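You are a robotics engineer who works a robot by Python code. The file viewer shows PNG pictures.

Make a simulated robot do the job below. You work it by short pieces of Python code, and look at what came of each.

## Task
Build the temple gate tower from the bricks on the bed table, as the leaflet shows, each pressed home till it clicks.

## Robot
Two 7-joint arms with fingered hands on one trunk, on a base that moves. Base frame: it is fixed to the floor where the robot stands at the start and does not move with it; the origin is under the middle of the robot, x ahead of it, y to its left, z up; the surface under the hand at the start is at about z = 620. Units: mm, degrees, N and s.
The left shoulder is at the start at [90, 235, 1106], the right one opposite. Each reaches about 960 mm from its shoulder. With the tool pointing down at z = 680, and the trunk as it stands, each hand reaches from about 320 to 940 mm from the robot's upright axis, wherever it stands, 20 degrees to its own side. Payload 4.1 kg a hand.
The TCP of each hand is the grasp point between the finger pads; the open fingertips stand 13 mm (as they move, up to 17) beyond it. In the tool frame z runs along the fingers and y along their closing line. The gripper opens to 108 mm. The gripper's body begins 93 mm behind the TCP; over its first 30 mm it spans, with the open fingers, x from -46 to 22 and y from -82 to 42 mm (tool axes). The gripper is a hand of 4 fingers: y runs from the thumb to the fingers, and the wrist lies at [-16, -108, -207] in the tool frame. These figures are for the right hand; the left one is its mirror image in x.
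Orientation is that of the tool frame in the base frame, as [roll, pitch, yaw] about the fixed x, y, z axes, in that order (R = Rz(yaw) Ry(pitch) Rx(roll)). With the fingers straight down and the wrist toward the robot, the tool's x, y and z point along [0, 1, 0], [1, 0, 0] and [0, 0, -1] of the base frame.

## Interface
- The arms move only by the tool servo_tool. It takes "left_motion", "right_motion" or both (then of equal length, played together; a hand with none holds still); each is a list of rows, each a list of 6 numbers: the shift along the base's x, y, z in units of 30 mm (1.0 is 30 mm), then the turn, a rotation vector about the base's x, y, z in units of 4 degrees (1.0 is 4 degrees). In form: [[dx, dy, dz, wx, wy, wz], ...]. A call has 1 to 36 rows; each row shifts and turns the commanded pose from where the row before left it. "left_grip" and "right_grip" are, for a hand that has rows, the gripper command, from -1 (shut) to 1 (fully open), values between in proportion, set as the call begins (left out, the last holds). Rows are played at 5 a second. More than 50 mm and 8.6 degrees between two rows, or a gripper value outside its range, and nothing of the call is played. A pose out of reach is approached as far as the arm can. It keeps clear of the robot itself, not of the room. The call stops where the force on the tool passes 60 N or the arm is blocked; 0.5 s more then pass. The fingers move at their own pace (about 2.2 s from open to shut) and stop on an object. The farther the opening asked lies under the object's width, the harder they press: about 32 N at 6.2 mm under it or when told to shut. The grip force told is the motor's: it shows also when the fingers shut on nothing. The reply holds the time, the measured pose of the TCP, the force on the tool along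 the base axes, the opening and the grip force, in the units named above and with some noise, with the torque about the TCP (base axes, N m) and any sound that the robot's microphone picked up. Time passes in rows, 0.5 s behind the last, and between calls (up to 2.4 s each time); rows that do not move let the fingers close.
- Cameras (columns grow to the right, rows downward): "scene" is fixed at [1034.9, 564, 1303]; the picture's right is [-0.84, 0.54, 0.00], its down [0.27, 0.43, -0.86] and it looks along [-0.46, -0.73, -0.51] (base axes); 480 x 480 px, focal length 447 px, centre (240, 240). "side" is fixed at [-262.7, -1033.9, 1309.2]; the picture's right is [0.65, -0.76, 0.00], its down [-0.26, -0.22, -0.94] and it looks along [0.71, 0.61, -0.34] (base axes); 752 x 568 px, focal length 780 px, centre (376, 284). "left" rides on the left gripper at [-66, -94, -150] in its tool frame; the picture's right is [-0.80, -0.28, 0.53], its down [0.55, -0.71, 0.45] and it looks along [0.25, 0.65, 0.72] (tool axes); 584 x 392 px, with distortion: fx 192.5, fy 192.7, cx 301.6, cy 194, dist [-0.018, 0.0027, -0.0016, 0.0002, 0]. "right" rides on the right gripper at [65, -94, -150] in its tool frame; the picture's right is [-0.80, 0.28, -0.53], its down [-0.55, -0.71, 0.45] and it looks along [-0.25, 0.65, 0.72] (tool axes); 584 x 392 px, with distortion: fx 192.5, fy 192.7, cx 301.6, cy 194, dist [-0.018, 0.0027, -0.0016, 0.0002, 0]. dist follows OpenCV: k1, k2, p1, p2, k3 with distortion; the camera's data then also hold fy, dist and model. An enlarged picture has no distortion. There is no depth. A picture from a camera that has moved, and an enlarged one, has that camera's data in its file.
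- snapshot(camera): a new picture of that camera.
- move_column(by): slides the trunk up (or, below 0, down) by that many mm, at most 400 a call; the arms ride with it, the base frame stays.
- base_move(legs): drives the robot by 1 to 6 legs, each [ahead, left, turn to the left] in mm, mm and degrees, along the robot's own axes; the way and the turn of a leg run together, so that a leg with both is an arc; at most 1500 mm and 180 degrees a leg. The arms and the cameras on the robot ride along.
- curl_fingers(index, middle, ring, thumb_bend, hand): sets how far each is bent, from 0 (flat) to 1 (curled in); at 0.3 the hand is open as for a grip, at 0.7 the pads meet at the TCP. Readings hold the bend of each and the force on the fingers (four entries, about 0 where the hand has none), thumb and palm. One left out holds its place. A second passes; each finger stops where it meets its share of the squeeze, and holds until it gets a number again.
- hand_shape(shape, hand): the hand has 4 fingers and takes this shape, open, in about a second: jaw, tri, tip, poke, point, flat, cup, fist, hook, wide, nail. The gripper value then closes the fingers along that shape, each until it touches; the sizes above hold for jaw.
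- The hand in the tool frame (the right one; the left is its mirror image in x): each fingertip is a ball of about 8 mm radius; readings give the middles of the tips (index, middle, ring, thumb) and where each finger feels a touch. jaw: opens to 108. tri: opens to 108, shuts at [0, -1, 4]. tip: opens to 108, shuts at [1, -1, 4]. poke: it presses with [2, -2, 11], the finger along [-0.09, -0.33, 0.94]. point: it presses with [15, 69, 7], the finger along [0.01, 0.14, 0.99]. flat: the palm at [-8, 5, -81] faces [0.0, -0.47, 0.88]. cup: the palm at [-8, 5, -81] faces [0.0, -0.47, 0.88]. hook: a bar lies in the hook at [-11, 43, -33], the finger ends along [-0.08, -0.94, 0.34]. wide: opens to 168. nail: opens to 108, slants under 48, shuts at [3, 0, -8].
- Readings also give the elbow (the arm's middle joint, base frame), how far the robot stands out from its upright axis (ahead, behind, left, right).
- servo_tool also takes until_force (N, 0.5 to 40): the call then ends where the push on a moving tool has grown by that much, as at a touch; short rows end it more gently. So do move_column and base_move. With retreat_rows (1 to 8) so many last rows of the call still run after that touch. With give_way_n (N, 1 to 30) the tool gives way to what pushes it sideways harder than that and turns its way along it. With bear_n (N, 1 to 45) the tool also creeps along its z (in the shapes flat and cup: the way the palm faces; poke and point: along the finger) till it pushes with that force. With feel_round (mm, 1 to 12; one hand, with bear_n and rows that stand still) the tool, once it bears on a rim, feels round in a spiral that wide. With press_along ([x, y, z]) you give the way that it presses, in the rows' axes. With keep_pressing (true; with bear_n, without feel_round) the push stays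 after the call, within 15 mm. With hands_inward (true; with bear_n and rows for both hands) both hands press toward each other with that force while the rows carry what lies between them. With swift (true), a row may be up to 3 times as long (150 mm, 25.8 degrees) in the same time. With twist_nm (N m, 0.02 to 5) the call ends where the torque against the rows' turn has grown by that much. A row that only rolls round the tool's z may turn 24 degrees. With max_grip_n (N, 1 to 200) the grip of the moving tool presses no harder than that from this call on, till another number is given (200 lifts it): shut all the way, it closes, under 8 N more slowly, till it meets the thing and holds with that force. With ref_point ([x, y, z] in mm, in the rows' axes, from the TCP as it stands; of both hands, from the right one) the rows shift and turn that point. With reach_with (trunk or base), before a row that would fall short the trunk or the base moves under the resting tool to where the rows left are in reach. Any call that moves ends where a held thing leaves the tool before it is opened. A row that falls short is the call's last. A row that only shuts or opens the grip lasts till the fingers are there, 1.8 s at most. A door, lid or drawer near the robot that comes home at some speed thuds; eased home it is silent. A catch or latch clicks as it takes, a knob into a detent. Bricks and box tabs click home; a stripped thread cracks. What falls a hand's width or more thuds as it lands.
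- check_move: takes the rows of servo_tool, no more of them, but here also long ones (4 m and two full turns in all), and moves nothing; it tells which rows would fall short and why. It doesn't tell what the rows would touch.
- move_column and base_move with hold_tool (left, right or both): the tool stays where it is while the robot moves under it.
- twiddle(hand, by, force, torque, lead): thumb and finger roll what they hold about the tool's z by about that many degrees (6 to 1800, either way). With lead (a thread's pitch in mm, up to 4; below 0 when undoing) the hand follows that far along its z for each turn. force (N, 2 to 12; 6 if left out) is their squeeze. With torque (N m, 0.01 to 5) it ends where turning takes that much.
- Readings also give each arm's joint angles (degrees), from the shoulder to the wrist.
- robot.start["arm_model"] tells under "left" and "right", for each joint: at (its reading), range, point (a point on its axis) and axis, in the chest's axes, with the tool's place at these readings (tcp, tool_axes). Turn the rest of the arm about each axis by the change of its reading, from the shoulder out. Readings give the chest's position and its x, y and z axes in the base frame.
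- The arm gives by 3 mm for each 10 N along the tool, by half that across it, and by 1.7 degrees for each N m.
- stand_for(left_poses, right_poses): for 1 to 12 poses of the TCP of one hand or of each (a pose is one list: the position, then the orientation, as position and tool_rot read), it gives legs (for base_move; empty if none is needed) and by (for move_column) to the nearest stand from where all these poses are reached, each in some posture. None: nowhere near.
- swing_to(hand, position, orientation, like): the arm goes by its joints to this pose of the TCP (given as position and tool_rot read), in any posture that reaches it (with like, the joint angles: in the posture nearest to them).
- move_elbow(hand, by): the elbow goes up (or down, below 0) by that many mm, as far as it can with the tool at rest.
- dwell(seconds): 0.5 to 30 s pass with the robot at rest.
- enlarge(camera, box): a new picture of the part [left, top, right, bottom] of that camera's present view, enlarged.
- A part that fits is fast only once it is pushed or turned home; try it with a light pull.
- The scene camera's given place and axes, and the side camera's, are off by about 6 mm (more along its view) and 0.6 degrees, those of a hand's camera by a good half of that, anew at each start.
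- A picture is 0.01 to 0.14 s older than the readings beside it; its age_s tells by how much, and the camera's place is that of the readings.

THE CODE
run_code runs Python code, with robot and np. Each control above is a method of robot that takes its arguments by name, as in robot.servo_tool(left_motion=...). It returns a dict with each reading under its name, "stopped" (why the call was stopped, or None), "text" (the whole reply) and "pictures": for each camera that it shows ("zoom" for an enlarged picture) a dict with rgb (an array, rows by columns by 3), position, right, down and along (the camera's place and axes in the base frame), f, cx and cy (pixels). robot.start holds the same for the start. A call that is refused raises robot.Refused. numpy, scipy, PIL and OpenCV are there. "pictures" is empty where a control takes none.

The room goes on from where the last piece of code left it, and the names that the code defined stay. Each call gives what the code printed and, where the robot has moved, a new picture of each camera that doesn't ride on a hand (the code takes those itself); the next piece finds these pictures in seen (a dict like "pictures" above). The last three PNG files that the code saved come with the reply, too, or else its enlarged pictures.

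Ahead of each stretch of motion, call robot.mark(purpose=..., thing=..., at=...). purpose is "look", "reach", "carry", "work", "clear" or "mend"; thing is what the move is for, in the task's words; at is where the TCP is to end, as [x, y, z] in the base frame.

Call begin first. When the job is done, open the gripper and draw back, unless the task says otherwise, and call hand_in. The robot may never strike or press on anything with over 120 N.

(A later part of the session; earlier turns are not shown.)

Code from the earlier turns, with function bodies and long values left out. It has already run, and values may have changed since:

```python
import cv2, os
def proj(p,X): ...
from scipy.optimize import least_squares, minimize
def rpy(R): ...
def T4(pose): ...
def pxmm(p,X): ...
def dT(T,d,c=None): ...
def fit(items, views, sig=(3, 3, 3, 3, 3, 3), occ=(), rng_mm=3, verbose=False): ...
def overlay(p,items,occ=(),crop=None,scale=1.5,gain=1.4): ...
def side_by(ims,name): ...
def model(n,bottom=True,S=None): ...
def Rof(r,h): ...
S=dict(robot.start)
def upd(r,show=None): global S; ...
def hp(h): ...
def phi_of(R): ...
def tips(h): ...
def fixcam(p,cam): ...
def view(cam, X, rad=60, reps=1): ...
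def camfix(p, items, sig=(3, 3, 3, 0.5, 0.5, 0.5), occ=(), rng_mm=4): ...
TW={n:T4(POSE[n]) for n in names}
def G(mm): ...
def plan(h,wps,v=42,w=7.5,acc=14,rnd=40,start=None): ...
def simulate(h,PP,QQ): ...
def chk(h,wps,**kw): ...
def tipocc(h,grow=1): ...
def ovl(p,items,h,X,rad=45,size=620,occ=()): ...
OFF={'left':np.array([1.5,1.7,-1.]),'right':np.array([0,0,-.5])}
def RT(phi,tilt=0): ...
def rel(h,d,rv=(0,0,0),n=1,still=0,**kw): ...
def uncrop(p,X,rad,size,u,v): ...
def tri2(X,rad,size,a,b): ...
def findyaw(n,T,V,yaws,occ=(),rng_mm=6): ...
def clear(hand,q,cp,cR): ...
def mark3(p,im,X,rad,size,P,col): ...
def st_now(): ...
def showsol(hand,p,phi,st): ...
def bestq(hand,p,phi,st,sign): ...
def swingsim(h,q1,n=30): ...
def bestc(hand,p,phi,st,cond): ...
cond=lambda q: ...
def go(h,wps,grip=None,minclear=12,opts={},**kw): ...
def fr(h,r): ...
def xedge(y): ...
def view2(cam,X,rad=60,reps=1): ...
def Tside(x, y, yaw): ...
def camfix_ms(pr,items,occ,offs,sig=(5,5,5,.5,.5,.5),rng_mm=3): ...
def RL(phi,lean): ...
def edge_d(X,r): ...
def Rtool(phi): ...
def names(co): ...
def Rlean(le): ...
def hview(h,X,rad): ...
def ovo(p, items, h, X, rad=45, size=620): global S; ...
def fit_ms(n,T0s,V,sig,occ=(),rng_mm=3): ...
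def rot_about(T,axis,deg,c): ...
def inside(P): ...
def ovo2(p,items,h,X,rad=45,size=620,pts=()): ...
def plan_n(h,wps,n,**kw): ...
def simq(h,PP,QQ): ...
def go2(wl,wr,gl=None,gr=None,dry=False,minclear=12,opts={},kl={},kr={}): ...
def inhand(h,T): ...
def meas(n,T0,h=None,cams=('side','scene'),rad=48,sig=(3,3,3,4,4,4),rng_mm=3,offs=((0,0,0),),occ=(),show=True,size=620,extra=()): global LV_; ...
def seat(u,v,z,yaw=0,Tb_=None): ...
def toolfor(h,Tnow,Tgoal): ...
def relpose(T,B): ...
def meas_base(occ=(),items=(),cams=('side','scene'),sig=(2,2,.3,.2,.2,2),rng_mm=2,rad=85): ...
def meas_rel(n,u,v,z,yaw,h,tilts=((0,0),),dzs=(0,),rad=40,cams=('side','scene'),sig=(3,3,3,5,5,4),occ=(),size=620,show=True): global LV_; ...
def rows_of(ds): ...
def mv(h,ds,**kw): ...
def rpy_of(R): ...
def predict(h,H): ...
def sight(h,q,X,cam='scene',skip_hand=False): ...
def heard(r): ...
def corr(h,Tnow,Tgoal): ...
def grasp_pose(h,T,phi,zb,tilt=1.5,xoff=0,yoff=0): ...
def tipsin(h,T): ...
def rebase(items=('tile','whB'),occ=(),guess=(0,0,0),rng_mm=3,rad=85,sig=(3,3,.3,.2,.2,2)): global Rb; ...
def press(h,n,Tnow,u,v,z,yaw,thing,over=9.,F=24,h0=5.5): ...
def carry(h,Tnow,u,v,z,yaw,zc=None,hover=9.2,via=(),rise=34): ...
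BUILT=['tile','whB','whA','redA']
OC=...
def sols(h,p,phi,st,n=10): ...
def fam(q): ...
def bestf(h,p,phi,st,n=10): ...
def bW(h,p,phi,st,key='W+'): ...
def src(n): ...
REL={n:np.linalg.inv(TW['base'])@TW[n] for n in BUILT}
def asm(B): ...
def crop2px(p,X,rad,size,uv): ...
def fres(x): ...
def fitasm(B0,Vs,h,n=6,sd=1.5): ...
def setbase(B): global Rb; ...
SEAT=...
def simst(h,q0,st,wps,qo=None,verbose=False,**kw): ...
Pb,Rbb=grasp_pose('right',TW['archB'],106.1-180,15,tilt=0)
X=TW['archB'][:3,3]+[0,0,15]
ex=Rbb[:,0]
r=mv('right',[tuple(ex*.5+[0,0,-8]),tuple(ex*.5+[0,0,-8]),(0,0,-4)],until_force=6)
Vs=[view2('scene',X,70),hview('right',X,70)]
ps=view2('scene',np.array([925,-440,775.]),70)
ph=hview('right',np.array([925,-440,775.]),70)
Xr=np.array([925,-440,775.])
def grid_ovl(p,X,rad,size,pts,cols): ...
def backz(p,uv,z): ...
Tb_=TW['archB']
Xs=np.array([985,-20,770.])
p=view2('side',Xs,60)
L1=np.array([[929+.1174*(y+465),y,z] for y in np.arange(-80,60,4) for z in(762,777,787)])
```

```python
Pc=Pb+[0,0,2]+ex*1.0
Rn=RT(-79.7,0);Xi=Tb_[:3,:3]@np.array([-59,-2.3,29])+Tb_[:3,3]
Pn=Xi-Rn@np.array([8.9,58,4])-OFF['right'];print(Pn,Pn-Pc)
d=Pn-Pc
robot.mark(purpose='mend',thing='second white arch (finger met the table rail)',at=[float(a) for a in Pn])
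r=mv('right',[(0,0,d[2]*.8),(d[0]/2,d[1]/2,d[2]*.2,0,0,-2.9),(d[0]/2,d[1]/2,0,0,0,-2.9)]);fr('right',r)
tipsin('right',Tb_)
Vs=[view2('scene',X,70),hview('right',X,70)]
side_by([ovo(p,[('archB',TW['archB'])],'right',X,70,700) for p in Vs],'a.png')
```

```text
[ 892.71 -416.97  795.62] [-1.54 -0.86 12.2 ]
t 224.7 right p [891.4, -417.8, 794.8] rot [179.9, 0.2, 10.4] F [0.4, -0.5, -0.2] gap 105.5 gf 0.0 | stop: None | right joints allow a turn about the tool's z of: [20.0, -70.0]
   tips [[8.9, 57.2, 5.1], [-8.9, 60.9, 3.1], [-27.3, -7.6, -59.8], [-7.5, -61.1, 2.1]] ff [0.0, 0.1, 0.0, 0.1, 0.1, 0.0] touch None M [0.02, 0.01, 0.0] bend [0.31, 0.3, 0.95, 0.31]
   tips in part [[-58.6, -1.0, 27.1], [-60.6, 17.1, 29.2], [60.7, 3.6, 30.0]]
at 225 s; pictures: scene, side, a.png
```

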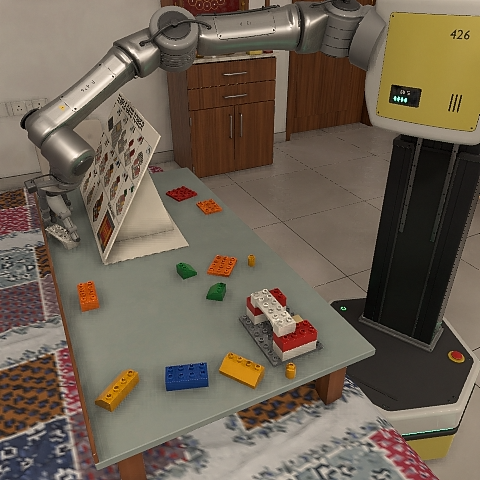

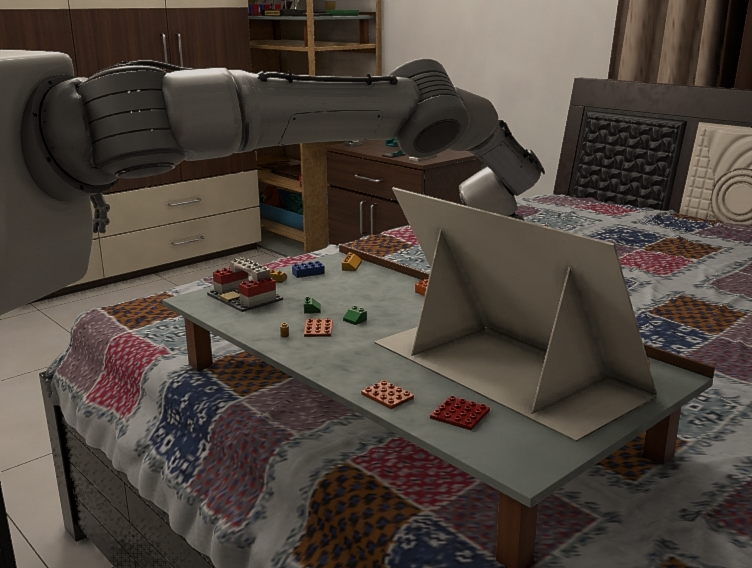

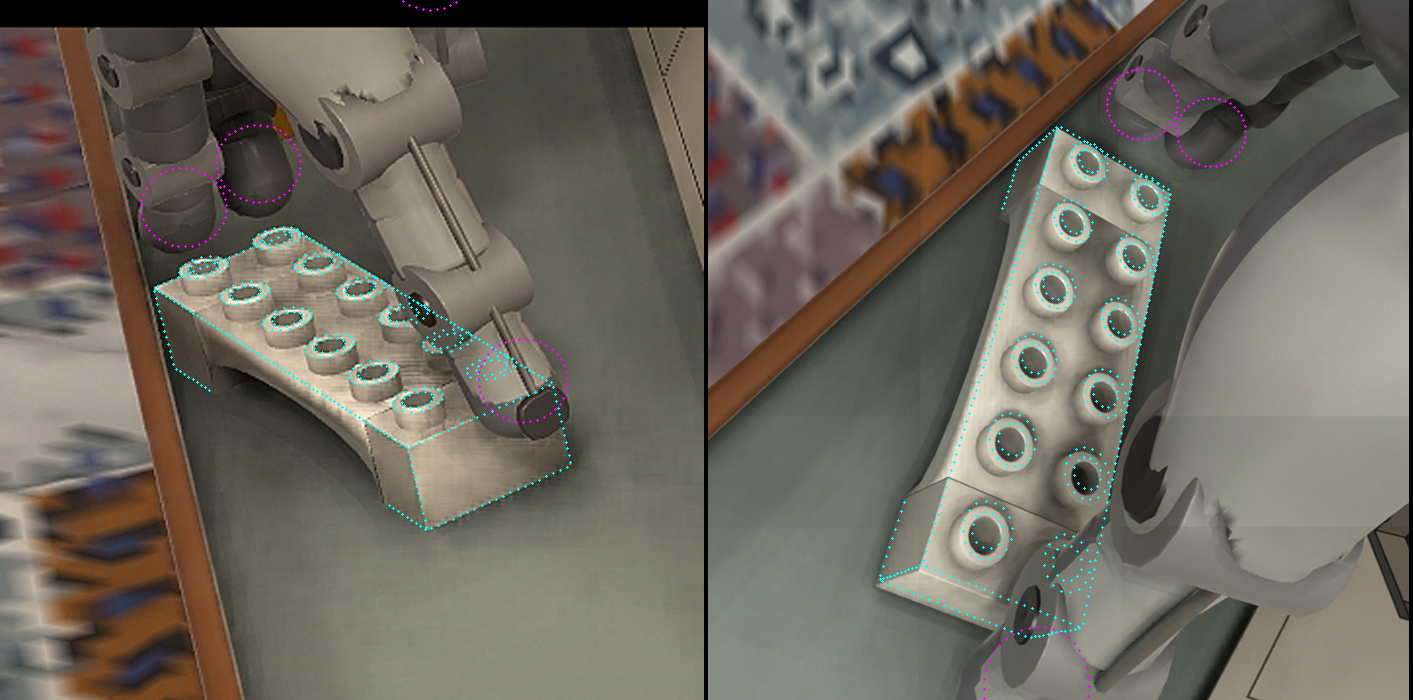

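```python
robot.mark(purpose='reach',thing='second white arch',at=[float(a) for a in Pn-[0,0,11.7]])
r=mv('right',[(.4,.1,-4),(.4,.1,-3.5),(0,0,-2.5),(0,0,-1.7)],until_force=5);fr('right',r)
tipsin('right',Tb_)
Vs=[view2('scene',X,70),hview('right',X,70)]
side_by([ovo(p,[('archB',TW['archB'])],'right',X,70,700) for p in Vs],'a.png')
```

```text
t 226.0 right p [893.7, -416.4, 782.0] rot [179.9, 0.2, 10.4] F [0.6, -0.2, 0.1] gap 105.5 gf 0.1 | stop: None | right joints allow a turn about the tool's z of: [20.0, -70.0]
   tips [[8.9, 57.2, 5.1], [-8.9, 60.9, 3.1], [-27.3, -7.6, -59.8], [-7.5, -61.1, 2.1]] ff [0.0, 0.0, 0.0, 0.1, 0.0, 0.0] touch None M [0.02, 0.05, -0.01] bend [0.31, 0.3, 0.95, 0.31]
   tips in part [[-57.9, -3.6, 14.3], [-59.9, 14.5, 16.4], [61.4, 1.0, 17.2]]
at 226 s; pictures: scene, side, a.png
```

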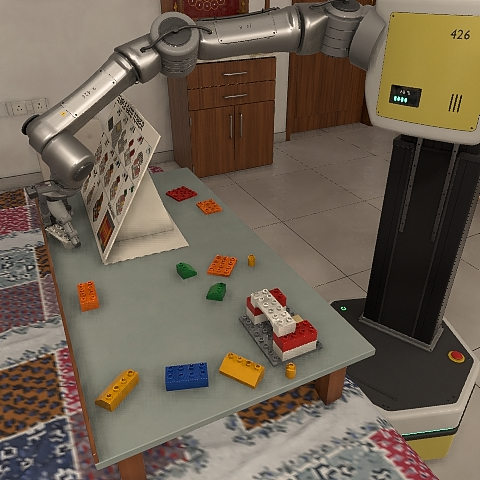

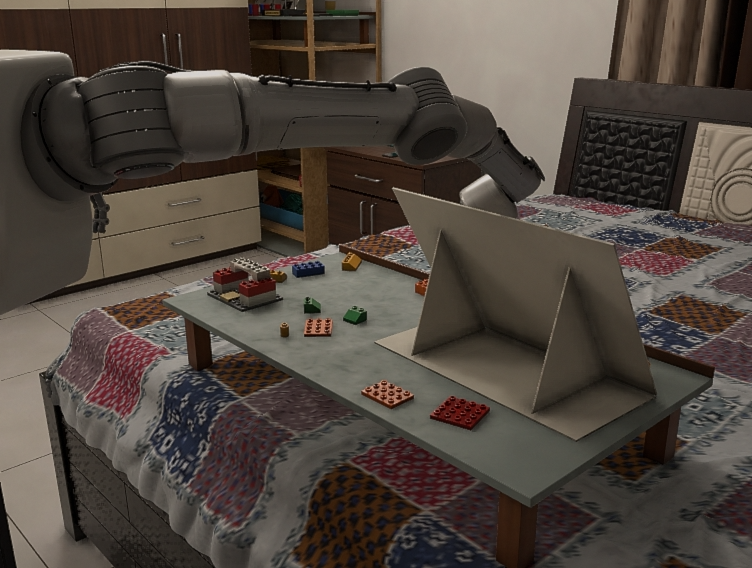

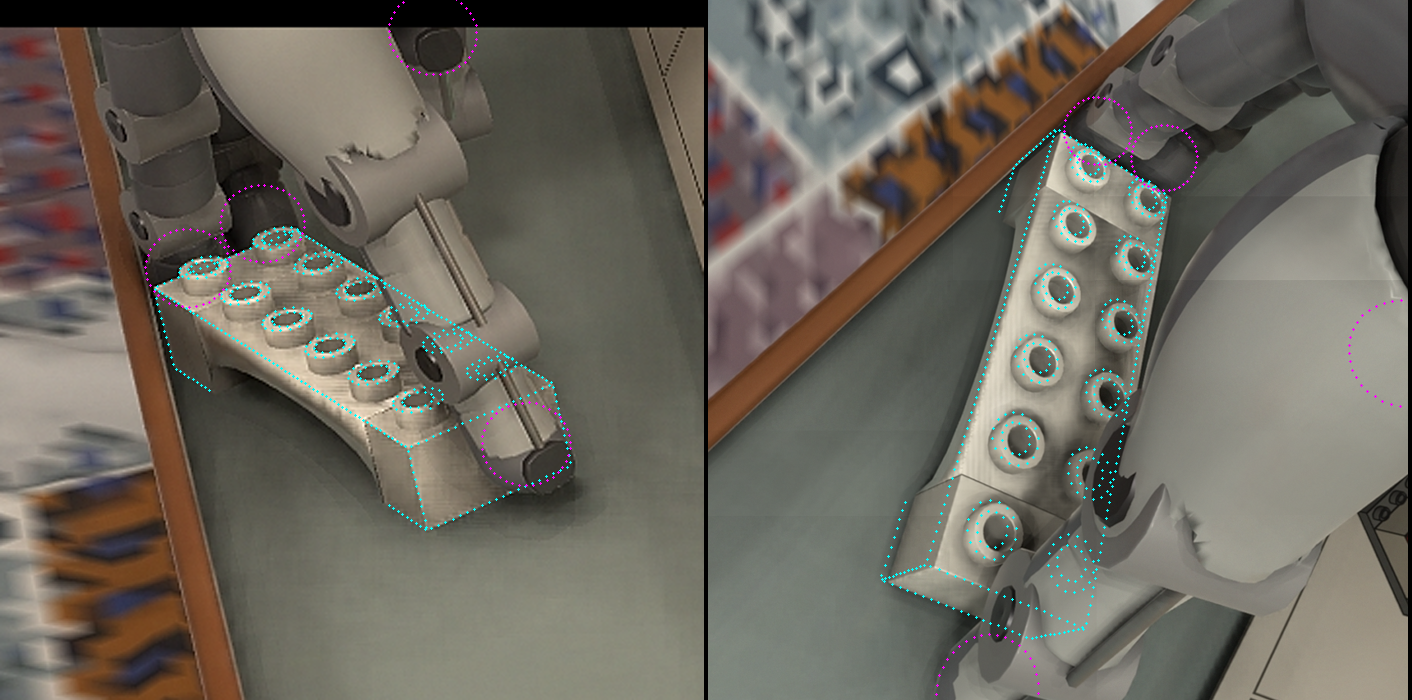

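```python
r=mv('right',[(0,0,0)],right_grip=G(87),max_grip_n=22);fr('right',r)
Vs=[view2('scene',X,70),hview('right',X,70)]
Ts,d,info=fit([('archB',Tb_)],Vs[:1],sig=(2,2,.3,.5,.5,3),occ=tipocc('right'));U=Ts[0];print(d.round(1),info)
tipsin('right',U)
side_by([ovo(p,[('archB',U)],'right',X,70,700) for p in Vs],'a.png')
```

```text
t 226.9 right p [893.5, -416.3, 782.1] rot [179.9, 0.2, 10.4] F [0.0, 0.8, 0.9] gap 97.3 gf 21.9 | stop: None | right joints allow a turn about the tool's z of: [20.0, -70.0]
   tips [[9.2, 56.1, 4.3], [-8.5, 54.3, 3.8], [-26.3, -7.7, -61.4], [-6.4, -49.8, 4.0]] ff [2.9, 4.9, 0.1, 0.0, 7.9, 0.0] touch [[9.3, 49.1, -1.2], [-10.7, 50.5, 3.4], None, [-4.7, -45.8, 2.1]] M [-0.02, 0.0, -0.01] bend [0.33, 0.35, 0.96, 0.35]
[ 0.1 -1.4  0.1  0.1  0.1 -1.1] {'n': 386, 'med': 0.09453146887510006, 'inl': 0.6008492569002123}
   tips in part [[-55.2, -5.2, 15.3], [-52.1, 12.3, 15.8], [51.6, 2.0, 15.3]]
at 227 s; pictures: scene, side, a.png
```

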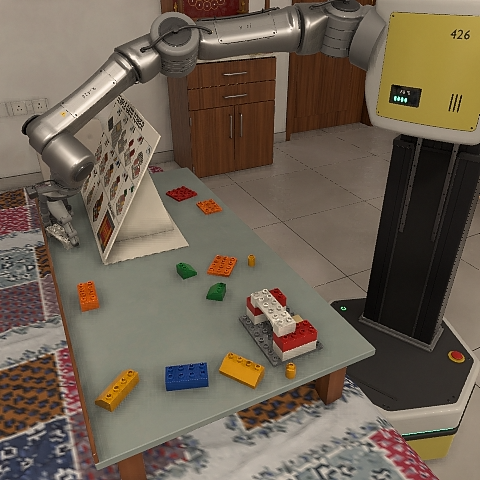

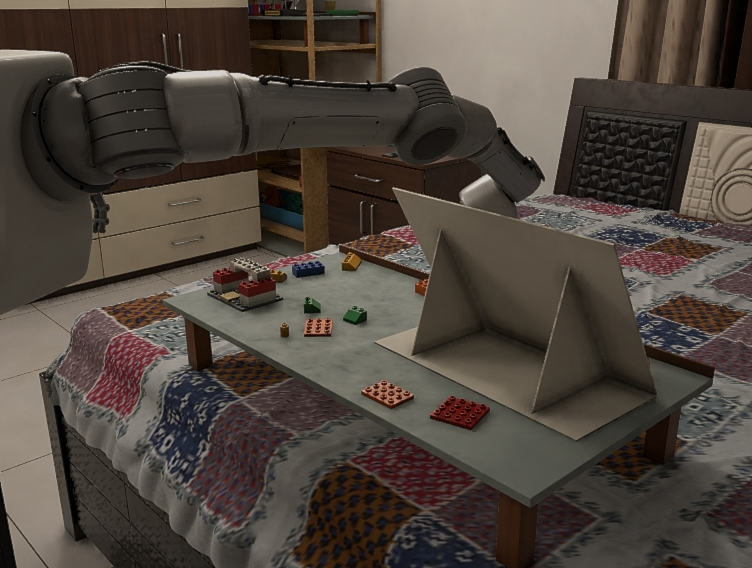

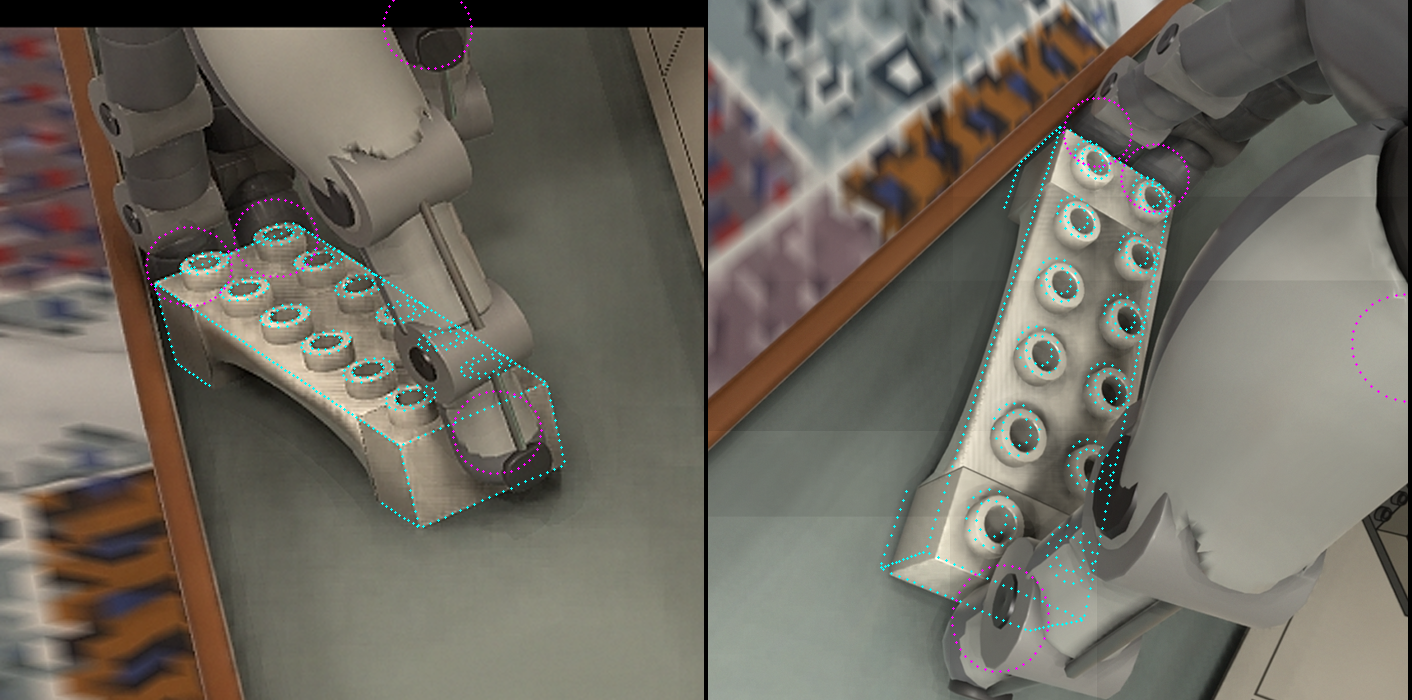

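```python
TB=U.copy();TB[2,3]=762.
Pg,Rg=toolfor('right',TB,seat(0,20,44.8+9.2,0));print(Pg,phi_of(Rg))
p0,R0=hp('right')
wps=[(p0+[-3,0,30],None),((888,-380,850),None),((860,-200,880),-86),(np.r_[Pg[:2]+[10,-25],882],Rg),(np.r_[Pg[:2],Pg[2]+24],Rg),(Pg,Rg)]
q=simst('right',S['right_joint angles'],st_now(),wps,qo=S['left_joint angles'],verbose=True)
Xs=np.array([seat(u,16,54)[:3,3] for u in(-40,0,40)])
print([sight('right',q,Xs,c,True) for c in('scene','side')])
chk('right',wps)
```

```text
[642.18 116.44 836.15] -101.6512112099211
   [ 893. -415.  788.] -80 [  76.   56. -116.   40.  -90.   67.  -73.] True 59 30 [ 583. -379. 1170.]
   [ 892. -416.  799.] -80 [  78.   57. -117.   42.  -90.   67.  -73.] True 67 30 [ 582. -383. 1180.]
   [ 890. -408.  820.] -80 [  80.   58. -117.   45.  -91.   69.  -72.] True 79 30 [ 581. -387. 1198.]
   [ 888. -380.  845.] -80 [  84.   58. -117.   49.  -91.   72.  -69.] True 85 30 [ 582. -380. 1217.]
   [ 882. -342.  856.] -81 [  86.   56. -117.   51.  -91.   76.  -66.] True 81 30 [ 587. -362. 1225.]
   [ 876. -302.  863.] -82 [  88.   53. -117.   51.  -90.   79.  -62.] True 75 30 [ 592. -341. 1229.]
   [ 870. -261.  870.] -84 [  89.   50. -116.   51.  -89.   83.  -58.] True 67 31 [ 596. -317. 1230.]
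   [ 862. -221.  876.] -85 [  90.   46. -116.   50.  -88.   86.  -56.] True 58 29 [ 598. -292. 1230.]
   [ 847. -184.  880.] -87 [  91.   43. -115.   51.  -86.   88.  -51.] True 55 27 [ 599. -272. 1232.]
   [ 825. -150.  880.] -89 [  92.   41. -115.   53.  -85.   91.  -46.] True 62 24 [ 599. -256. 1235.]
   [ 801. -117.  881.] -90 [  93.   39. -114.   55.  -83.   93.  -40.] True 82 22 [ 598. -239. 1236.]
   [777. -83. 881.] -92 [  93.   36. -113.   57.  -81.   95.  -35.] True 108 20 [ 597. -219. 1235.]
   [753. -49. 881.] -94 [  94.   33. -112.   57.  -79.   97.  -30.] True 139 18 [ 594. -198. 1233.]
   [729. -16. 881.] -96 [  94.   29. -111.   57.  -77.   99.  -25.] True 159 16 [ 590. -175. 1229.]
   [705.  18. 881.] -98 [  95.   26. -110.   55.  -75.  100.  -21.] True 164 15 [ 584. -150. 1224.]
   [681.  52. 882.] -100 [  95.   21. -108.   53.  -73.  102.  -17.] True 169 13 [ 575. -125. 1218.]
   [657.  85. 881.] -101 [  95.   17. -107.   50.  -71.  104.  -13.] True 168 11 [ 564.  -98. 1210.]
   [644. 111. 864.] -102 [  94.   12. -108.   45.  -71.  104.  -13.] True 151 11 [ 551.  -72. 1191.]
   [642. 116. 844.] -102 [  92.   10. -108.   42.  -71.  103.  -14.] True 132 12 [ 546.  -64. 1176.]
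   [642. 116. 836.] -102 [  91.    9. -108.   41.  -71.  103.  -14.] True 124 12 [ 544.  -62. 1170.]
19 rows ok True clear 55.0 margin 11.0 other 155.0 q [  91.    9. -108.   41.  -71.  103.  -14.] elbow [ 544.  -62. 1170.]
[62, 136]
19 rows {'clear': 53, 'margin': 11, 'ok': True, 'other': 155, 'q': array([  91.,    9., -108.,   40.,  -71.,  103.,  -15.])}
every row is in reach
right fingertips at the last pose, as now bent (base frame): [[639.0, 59.0, 832.0], [622.0, 65.0, 833.0], [617.0, 129.0, 899.0], [646.0, 166.0, 833.0]]
at 227 s; pictures: scene, side
```

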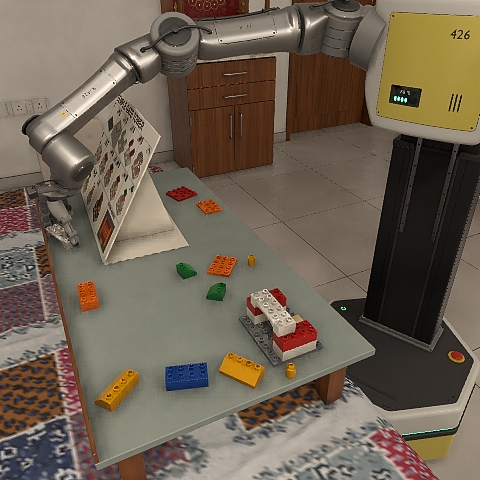

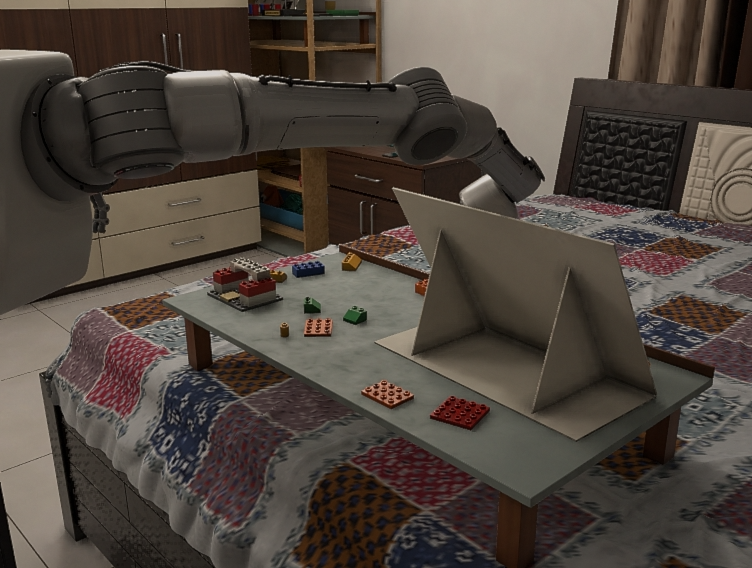

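```python
Pg,Rg=toolfor('right',TB,seat(0,21.5,44.8+9.7,0))
wps=[(p0+[-3,0,30],None),((890,-380,850),None),((866,-196,880),-86),(np.r_[Pg[:2]+[10,-25],882],Rg),(np.r_[Pg[:2],Pg[2]+24],Rg),(Pg,Rg)]
robot.mark(purpose='carry',thing='second white arch',at=[float(a) for a in Pg])
r=go('right',wps,acc=11);fr('right',r)
U=meas_rel('archB',0,21.5,44.8+9.7,0,'right',rad=66,occ=OC(),dzs=(0,-3,3))
```

```text
t 232.2 right p [641.4, 114.4, 837.1] rot [179.7, -0.1, -11.7] F [0.5, 0.7, 0.0] gap 93.2 gf 22.6 | stop: None | right joints allow a turn about the tool's z of: [190.0, -270.0]
   err [-0.71  2.23 -0.45] q [91.9, 10.1, -108.5, 43.6, -71.1, 102.0, -12.5] clear 129 sim 53
   tips [[9.5, 55.9, 4.8], [-8.5, 54.3, 3.8], [-26.6, -5.5, -71.2], [-6.5, -49.2, 2.2]] ff [7.1, 10.6, 0.1, 0.1, 17.8, 0.0] touch [[8.8, 49.6, 0.3], [-10.4, 49.8, 4.0], None, [-5.4, -46.8, 1.2]] M [-0.01, -0.01, 0.03] bend [0.34, 0.36, 1.0, 0.39]
   archB off seat (u,v,z,rx,ry,rz) [-0.57 -0.85  1.24  0.76 -0.29 -0.78] inl 0.65 n 738
at 232 s; pictures: scene, side, a.png
```

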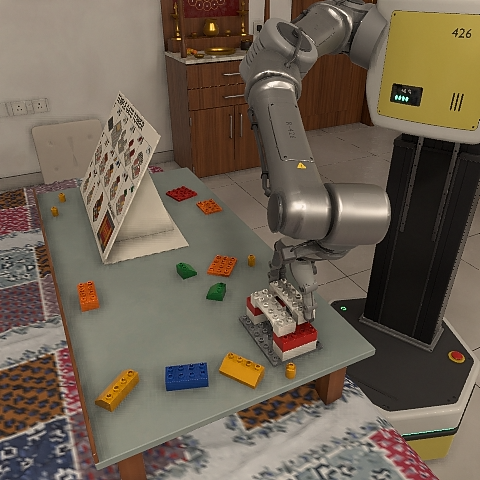

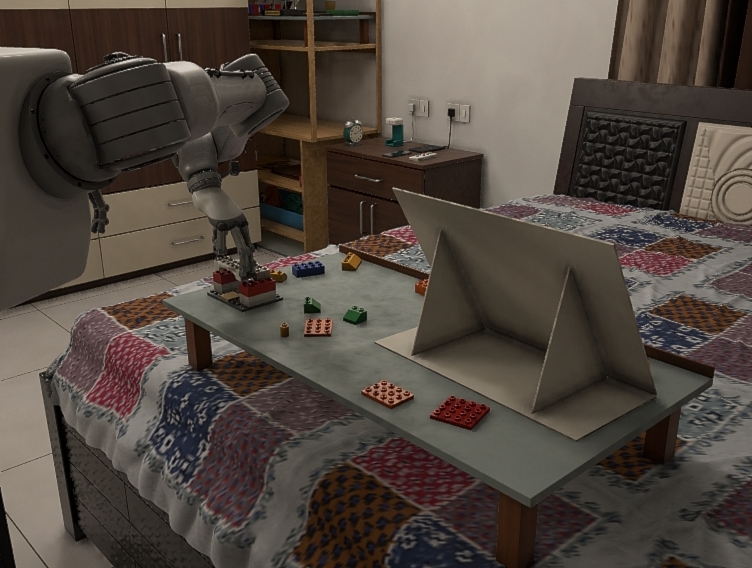

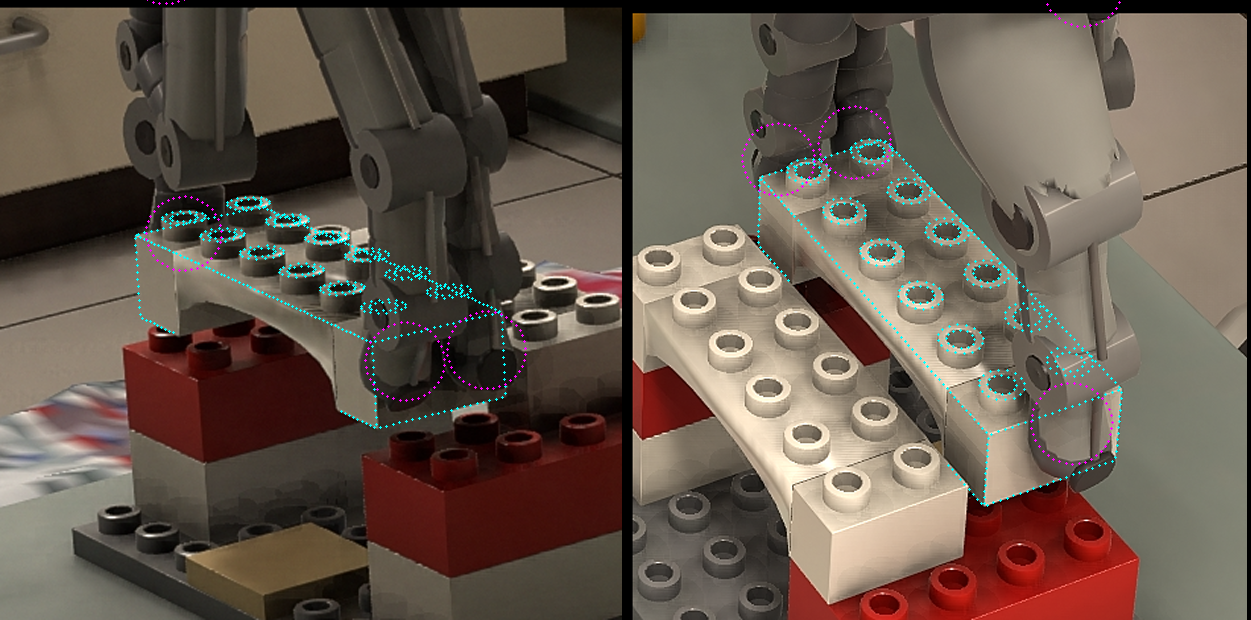

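```python
r=press('right','archB',U,0,16.2,44.8,0,'second white arch',over=11,F=22,h0=6)
U=meas_rel('archB',0,16,44.8,0,'right',rad=66,occ=OC(),dzs=(0,3))
```

```text
t 234.3 right p [645.4, 115.1, 825.0] rot [179.5, -0.7, -11.3] F [0.8, 0.0, 4.4] gap 92.0 gf 21.9 | stop: stopped in row 5 (right hand): the force on the tool changed by as much as was asked; the commanded pose now lies on the row's line, as far along as the tool got | right joints allow a turn about the tool's z of: [180.0, -260.0] heard: click stopped in row 5 (right hand): the force on the tool changed by as much as was asked; the commanded pose now lies on the row's line, as far along as the tool got
   tips [[9.5, 53.7, 5.9], [-9.2, 52.9, 4.3], [-26.6, -5.5, -71.2], [-5.6, -50.3, 2.7]] ff [8.5, 10.9, 0.2, 0.0, 19.1, 0.1] touch [[9.6, 49.2, -0.6], [-10.0, 49.4, 4.3], None, [-4.7, -46.1, 1.4]] M [0.05, -0.05, 0.01] bend [0.34, 0.36, 1.0, 0.38]
   ['heard: click']
   archB off seat (u,v,z,rx,ry,rz) [-0.06 -1.09 -0.04  0.31 -0.08 -0.14] inl 0.67 n 664
at 234 s; pictures: scene, side, a.png
```

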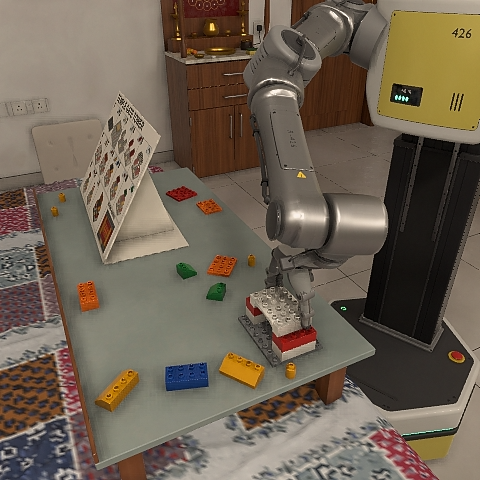

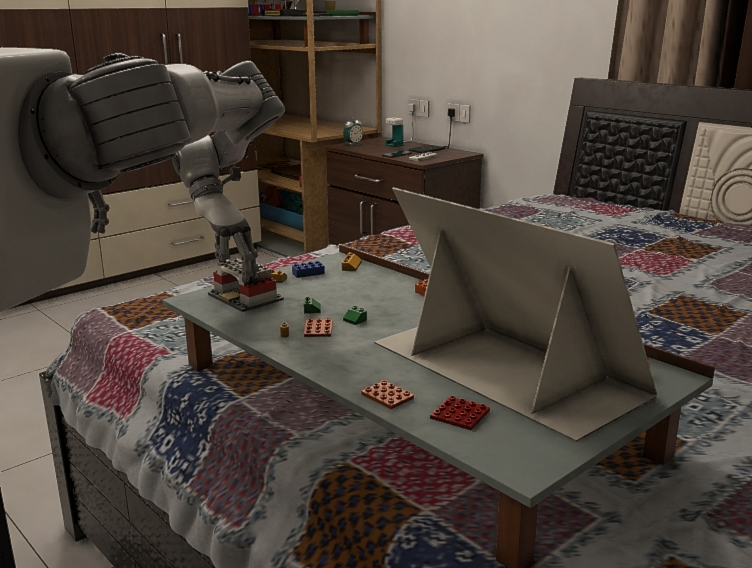

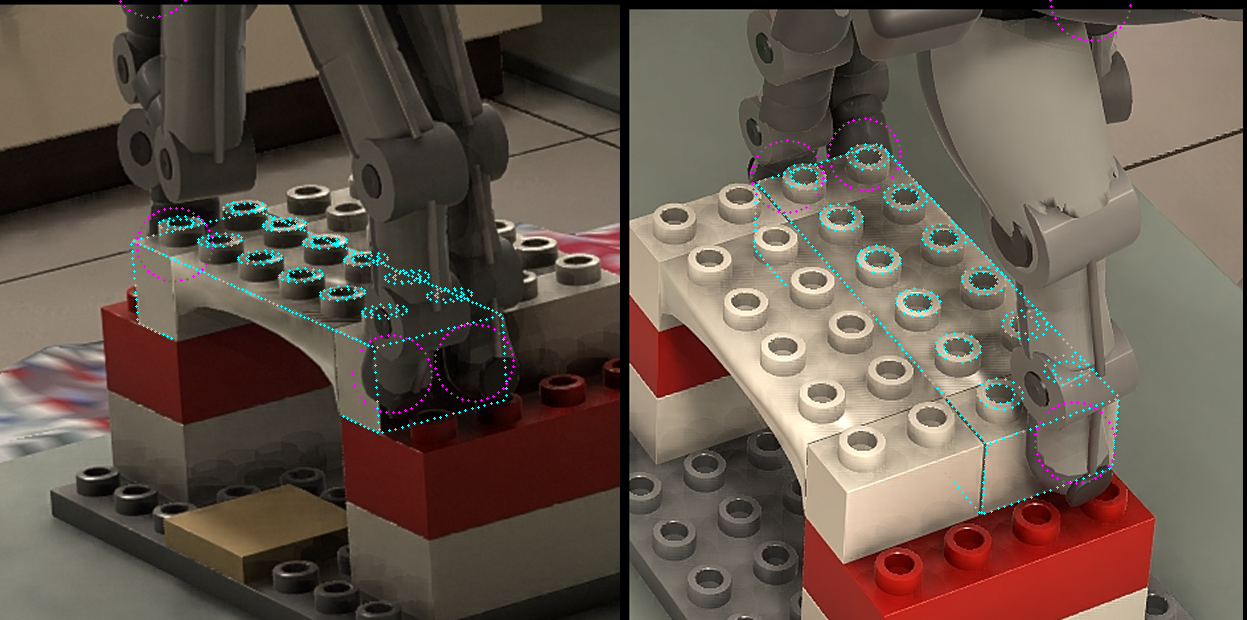

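```python
SEAT['archB']=(0,16,44.8,0);REL['archB']=T4(SEAT['archB']);BUILT.append('archB');setbase(TW['base'])
st=st_now();print(st)
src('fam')
print('now',fam(np.array(S['right_joint angles'])),fam(np.array(S['left_joint angles'])),S['left_joint angles'])
tasks=[('r3',(-70,-50,-90)),('r4',(-70,-50,-90)),('orA',(-48,42,132,-138)),('orB',(-96,-6,84)),('yelA',(-64,116)),('yelB',(30,-150)),('blue',(-25,155)),('redP',(-81,9,99)),('grA',(44.5,-135.5)),('grB',(-91.3,88.7)),('orBr',(-10,80,-100)),('r1',(0,-40)),('r2',(0,-40))]
for n,phs in tasks:
    p=TW[n][:3,3]+[0,0,18]
    for ph in phs:
        print(n,ph,{h[0]:{k:v[0] for k,v in bestf(h,p,ph,st,n=8).items()} for h in('left','right')})
```

```text
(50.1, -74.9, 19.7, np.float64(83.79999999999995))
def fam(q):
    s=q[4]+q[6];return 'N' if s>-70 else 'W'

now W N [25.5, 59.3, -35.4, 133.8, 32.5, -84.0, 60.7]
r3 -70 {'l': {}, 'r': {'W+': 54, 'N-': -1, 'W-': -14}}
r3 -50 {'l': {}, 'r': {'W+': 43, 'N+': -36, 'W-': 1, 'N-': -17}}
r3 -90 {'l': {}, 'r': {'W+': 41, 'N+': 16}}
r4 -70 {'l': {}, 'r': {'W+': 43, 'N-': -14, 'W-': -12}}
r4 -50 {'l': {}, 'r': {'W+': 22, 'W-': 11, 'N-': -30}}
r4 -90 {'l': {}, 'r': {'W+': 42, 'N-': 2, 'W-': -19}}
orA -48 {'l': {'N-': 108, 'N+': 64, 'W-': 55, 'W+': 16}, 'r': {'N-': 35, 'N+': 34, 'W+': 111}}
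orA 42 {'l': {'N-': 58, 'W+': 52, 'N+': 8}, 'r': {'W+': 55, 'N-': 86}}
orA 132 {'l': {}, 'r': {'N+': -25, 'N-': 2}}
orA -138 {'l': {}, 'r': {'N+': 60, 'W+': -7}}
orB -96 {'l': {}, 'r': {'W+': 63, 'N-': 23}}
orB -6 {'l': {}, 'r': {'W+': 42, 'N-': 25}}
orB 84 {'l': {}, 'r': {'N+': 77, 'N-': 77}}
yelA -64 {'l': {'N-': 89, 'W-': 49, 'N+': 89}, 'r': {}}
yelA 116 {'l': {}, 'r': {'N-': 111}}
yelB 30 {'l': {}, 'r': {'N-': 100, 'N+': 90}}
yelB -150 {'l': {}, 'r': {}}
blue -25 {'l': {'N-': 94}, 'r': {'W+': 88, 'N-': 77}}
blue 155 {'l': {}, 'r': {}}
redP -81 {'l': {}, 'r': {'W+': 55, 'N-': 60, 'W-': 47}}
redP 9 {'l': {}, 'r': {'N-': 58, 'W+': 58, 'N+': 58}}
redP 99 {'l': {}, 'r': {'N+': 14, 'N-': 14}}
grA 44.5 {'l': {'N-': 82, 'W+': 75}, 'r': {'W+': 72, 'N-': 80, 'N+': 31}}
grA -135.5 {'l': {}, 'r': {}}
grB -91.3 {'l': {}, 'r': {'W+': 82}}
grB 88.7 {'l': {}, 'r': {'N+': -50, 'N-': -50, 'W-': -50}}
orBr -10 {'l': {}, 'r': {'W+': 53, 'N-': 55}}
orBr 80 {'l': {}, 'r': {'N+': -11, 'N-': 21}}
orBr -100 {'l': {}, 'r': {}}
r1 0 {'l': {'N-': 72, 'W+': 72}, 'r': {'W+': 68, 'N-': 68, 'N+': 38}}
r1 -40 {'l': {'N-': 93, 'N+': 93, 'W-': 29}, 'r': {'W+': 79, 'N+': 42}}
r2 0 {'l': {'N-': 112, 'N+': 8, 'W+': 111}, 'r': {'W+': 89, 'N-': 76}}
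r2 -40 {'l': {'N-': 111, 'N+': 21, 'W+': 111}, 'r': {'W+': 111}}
at 234 s; pictures: none, as the robot has not moved
```

```python
p0,R0=hp('right')
robot.mark(purpose='clear',thing='second white arch',at=[float(a) for a in p0+[12,-14,62]])
r=mv('right',[(0,0,1.5),(0,0,0),(0,0,2),(0,0,10),(0,0,16),(5,-6,20),(7,-8,12)],right_grip=1,max_grip_n=200);fr('right',r)
r=upd(robot.hand_shape(shape='tip',hand='right'),'right');fr('right',r)
Vs=rebase(items=tuple(BUILT),occ=tipocc('right'));setbase(TW['base'])
X=TW['base'][:3,3]+[0,0,35]
side_by([ovl(p,asm(TW['base']),None,X,90,700) for p in Vs],'a.png')
for n in('r3','r4'):
    p=TW[n][:3,3]+[0,0,19]
    print(n)
    for ph in(-60,-70,-80):
        q=simst('right',S['right_joint angles'],st_now(),[((866,-196,885),ph),((890,-400,870),ph),(p+[0,8,45],ph),(p,ph)])
        for uu,pp in((56,3),(-56,-17)):
            Ps=seat(uu,24,44.8)[:3,3]+[0,0,19]
            simst('right',q,st_now(),[(p+[0,8,45],ph),((890,-400,870),ph),((866,-196,885),-55),(Ps+[10,-25,55],pp),(Ps,pp)],qo=S['left_joint angles'])
```

```text
t 236.2 right p [656.9, 100.3, 886.7] rot [179.7, -0.8, -10.8] F [-0.3, 0.5, 0.8] gap 104.2 gf 0.0 | stop: None | right joints allow a turn about the tool's z of: [200.0, -160.0]
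   tips [[10.3, 61.5, 4.9], [-8.1, 61.6, 3.9], [-26.9, -6.6, -60.5], [-7.3, -61.3, 2.2]] ff [0.0, 0.0, 0.0, 0.1, 0.1, 0.1] touch None M [-0.01, -0.02, -0.02] bend [0.31, 0.3, 0.95, 0.3]
t 237.1 right p [656.8, 100.3, 886.4] rot [179.6, -0.8, -10.9] F [0.8, 0.6, -0.2] gap 103.8 gf 0.0 | stop: None | 
   tips [[0.0, 58.7, 3.7], [-8.8, -4.2, -48.9], [-26.9, -6.6, -60.5], [-7.3, -61.3, 2.2]] ff [0.0, 0.0, 0.0, 0.0, 0.0, 0.0] touch None M [0.01, -0.01, 0.01] bend [0.31, 0.92, 0.95, 0.31]
   base [663.2  114.56 762.06  83.15] d [0.19 0.65 0.01 0.01 0.05 0.27] inl 0.70 n 4584
r3
21 rows ok True clear 47.0 margin 11.0 other 999.0 q [  70.   70. -116.   45.  -91.   45.  -96.] elbow [ 541. -470. 1182.]
24 rows ok True clear 47.0 margin 29.0 other 111.0 q [  99.   19. -110.   80. -114.   63.  -69.] elbow [ 564. -103. 1245.]
22 rows ok True clear 47.0 margin 29.0 other 161.0 q [  99.   27. -113.   94. -113.   73.  -48.] elbow [ 581. -155. 1262.]
21 rows ok True clear 46.0 margin 11.0 other 999.0 q [  70.   67. -115.   40.  -89.   52.  -90.] elbow [ 549. -455. 1171.]
24 rows ok True clear 46.0 margin 29.0 other 111.0 q [  99.   19. -110.   80. -114.   63.  -69.] elbow [ 564. -103. 1245.]
22 rows ok True clear 46.0 margin 29.0 other 161.0 q [  99.   27. -113.   94. -113.   73.  -48.] elbow [ 581. -155. 1262.]
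21 rows ok True clear 45.0 margin 11.0 other 999.0 q [  69.   63. -115.   33.  -86.   58.  -86.] elbow [ 557. -438. 1155.]
24 rows ok True clear 45.0 margin 29.0 other 111.0 q [  99.   19. -110.   80. -114.   63.  -69.] elbow [ 564. -103. 1246.]
22 rows ok True clear 45.0 margin 29.0 other 161.0 q [  99.   27. -113.   94. -113.   73.  -48.] elbow [ 581. -155. 1263.]
r4
23 rows ok True clear 33.0 margin 11.0 other 999.0 q [  67.   77. -117.   47.  -88.   39. -101.] elbow [ 512. -510. 1190.]
26 rows ok True clear 33.0 margin 28.0 other 111.0 q [  99.   19. -110.   80. -114.   63.  -69.] elbow [ 564. -103. 1245.]
24 rows ok True clear 33.0 margin 28.0 other 161.0 q [  99.   27. -113.   94. -113.   73.  -48.] elbow [ 581. -155. 1263.]
23 rows ok True clear 37.0 margin 11.0 other 999.0 q [  67.   74. -116.   43.  -88.   46.  -94.] elbow [ 521. -498. 1181.]
26 rows ok True clear 37.0 margin 28.0 other 111.0 q [  99.   19. -110.   80. -114.   63.  -69.] elbow [ 564. -103. 1245.]
24 rows ok True clear 37.0 margin 28.0 other 161.0 q [  99.   27. -113.   94. -113.   73.  -48.] elbow [ 581. -155. 1262.]
23 rows ok True clear 39.0 margin 11.0 other 999.0 q [  66.   71. -115.   38.  -85.   53.  -89.] elbow [ 531. -484. 1168.]
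26 rows ok True clear 39.0 margin 29.0 other 111.0 q [  99.   19. -110.   80. -114.   63.  -69.] elbow [ 564. -103. 1246.]
24 rows ok True clear 39.0 margin 29.0 other 161.0 q [  99.   27. -113.   94. -113.   73.  -48.] elbow [ 581. -155. 1263.]
at 237 s; pictures: scene, side, a.png
```

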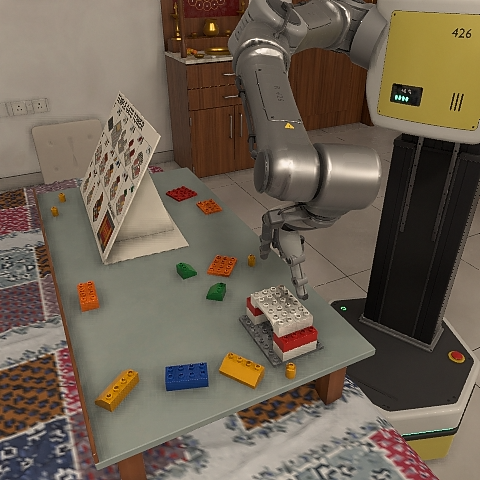

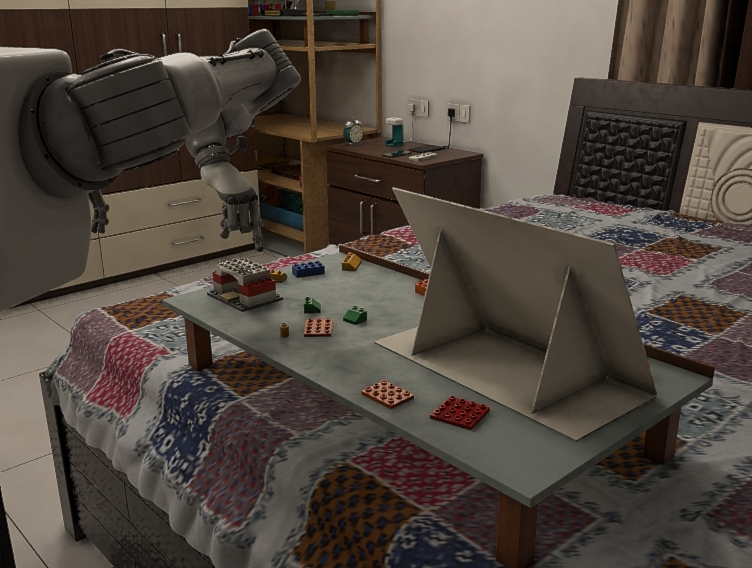

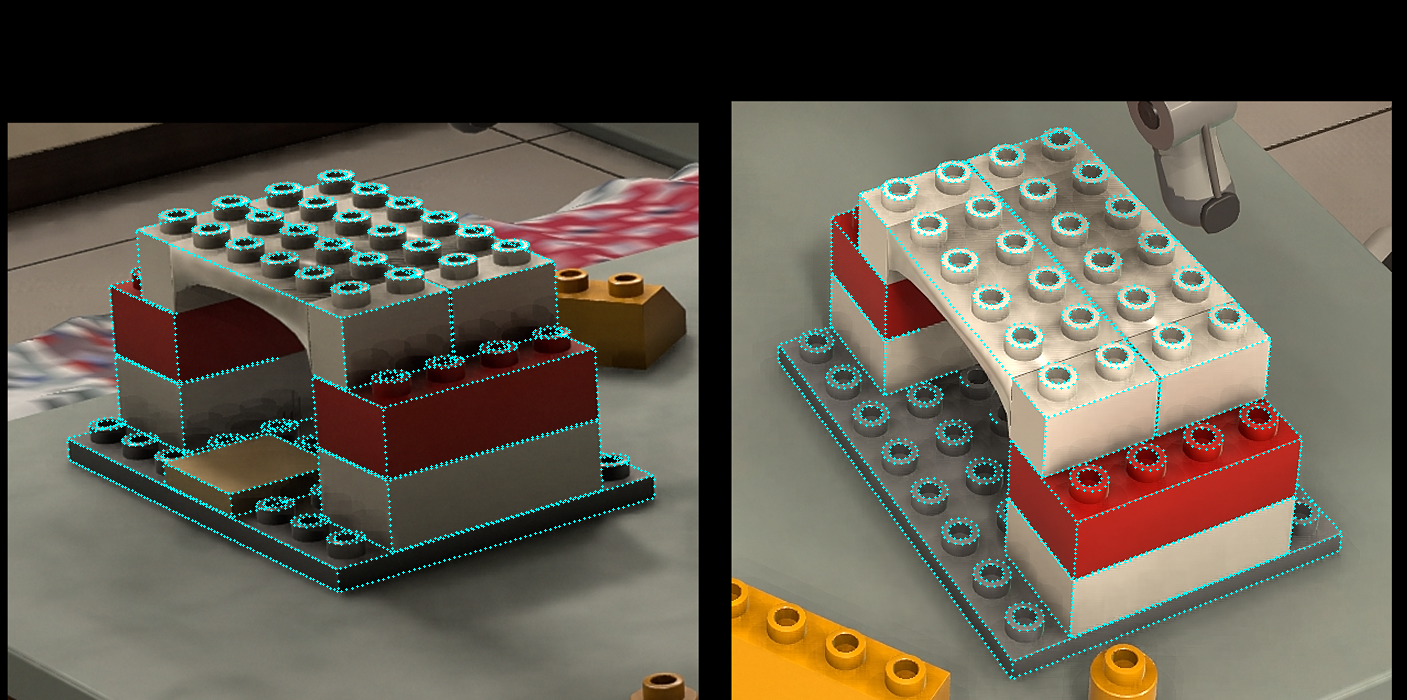

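```python
ims=[]
for n in('r3','r4'):
    X=TW[n][:3,3]+[0,0,10];p=view2('scene',X,25,reps=2)
    Ts,d,info=fit([(n,TW[n])],[p],sig=(3,3,.05,.05,.05,.05));print(n,d.round(2),info);TW[n]=Ts[0]
    ims.append(ovl(p,[(n,TW[n])],None,X,25,400))
side_by(ims,'b.png')
Pr,Rr=grasp_pose('right',TW['r3'],-70,15,tilt=0)
robot.mark(purpose='reach',thing='yellow round brick',at=[float(a) for a in Pr])
r=go('right',[((866,-196,887),-78),((886,-400,870),-70),(Pr+[0,8,52],Rr),(Pr+[0,0,19],Rr)],grip=34);fr('right',r)
X=TW['r3'][:3,3]+[0,0,20];tipsin('right',TW['r3'])
Vs=[view2('scene',X,40),hview('right',X,40)]
side_by([ovo(p,[('r3',TW['r3'])],'right',X,40,700) for p in Vs],'a.png')
```

```text
r3 [-0.1  -0.11 -0.   -0.    0.   -0.  ] {'n': 111, 'med': 0.22267152335383447, 'inl': 0.37168141592920356}
r4 [ 0.37 -0.01 -0.   -0.   -0.    0.  ] {'n': 110, 'med': 0.2099380054637335, 'inl': 0.4424778761061947}
t 242.5 right p [878.5, -553.3, 798.4] rot [180.0, 0.0, 19.7] F [-0.4, 0.4, -0.4] gap 33.7 gf 0.0 | stop: None | right joints allow a turn about the tool's z of: [30.0, -60.0]
   err [-1.52 -2.17  2.02] q [73.2, 69.2, -116.5, 44.1, -91.0, 53.3, -88.4] clear 63 sim 60
   tips [[-0.3, 24.7, 4.0], [-8.7, -4.3, -50.8], [-26.9, -6.6, -60.5], [-2.2, -25.4, 3.0]] ff [0.1, 0.0, 0.1, 0.0, 0.0, 0.1] touch None M [0.05, 0.01, 0.01] bend [0.57, 0.93, 0.95, 0.58]
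   tips in part [[9.6, -21.2, 31.8], [-8.1, 3.3, 86.6], [-9.1, 25.3, 32.8]]
at 243 s; pictures: scene, side, b.png, a.png
```

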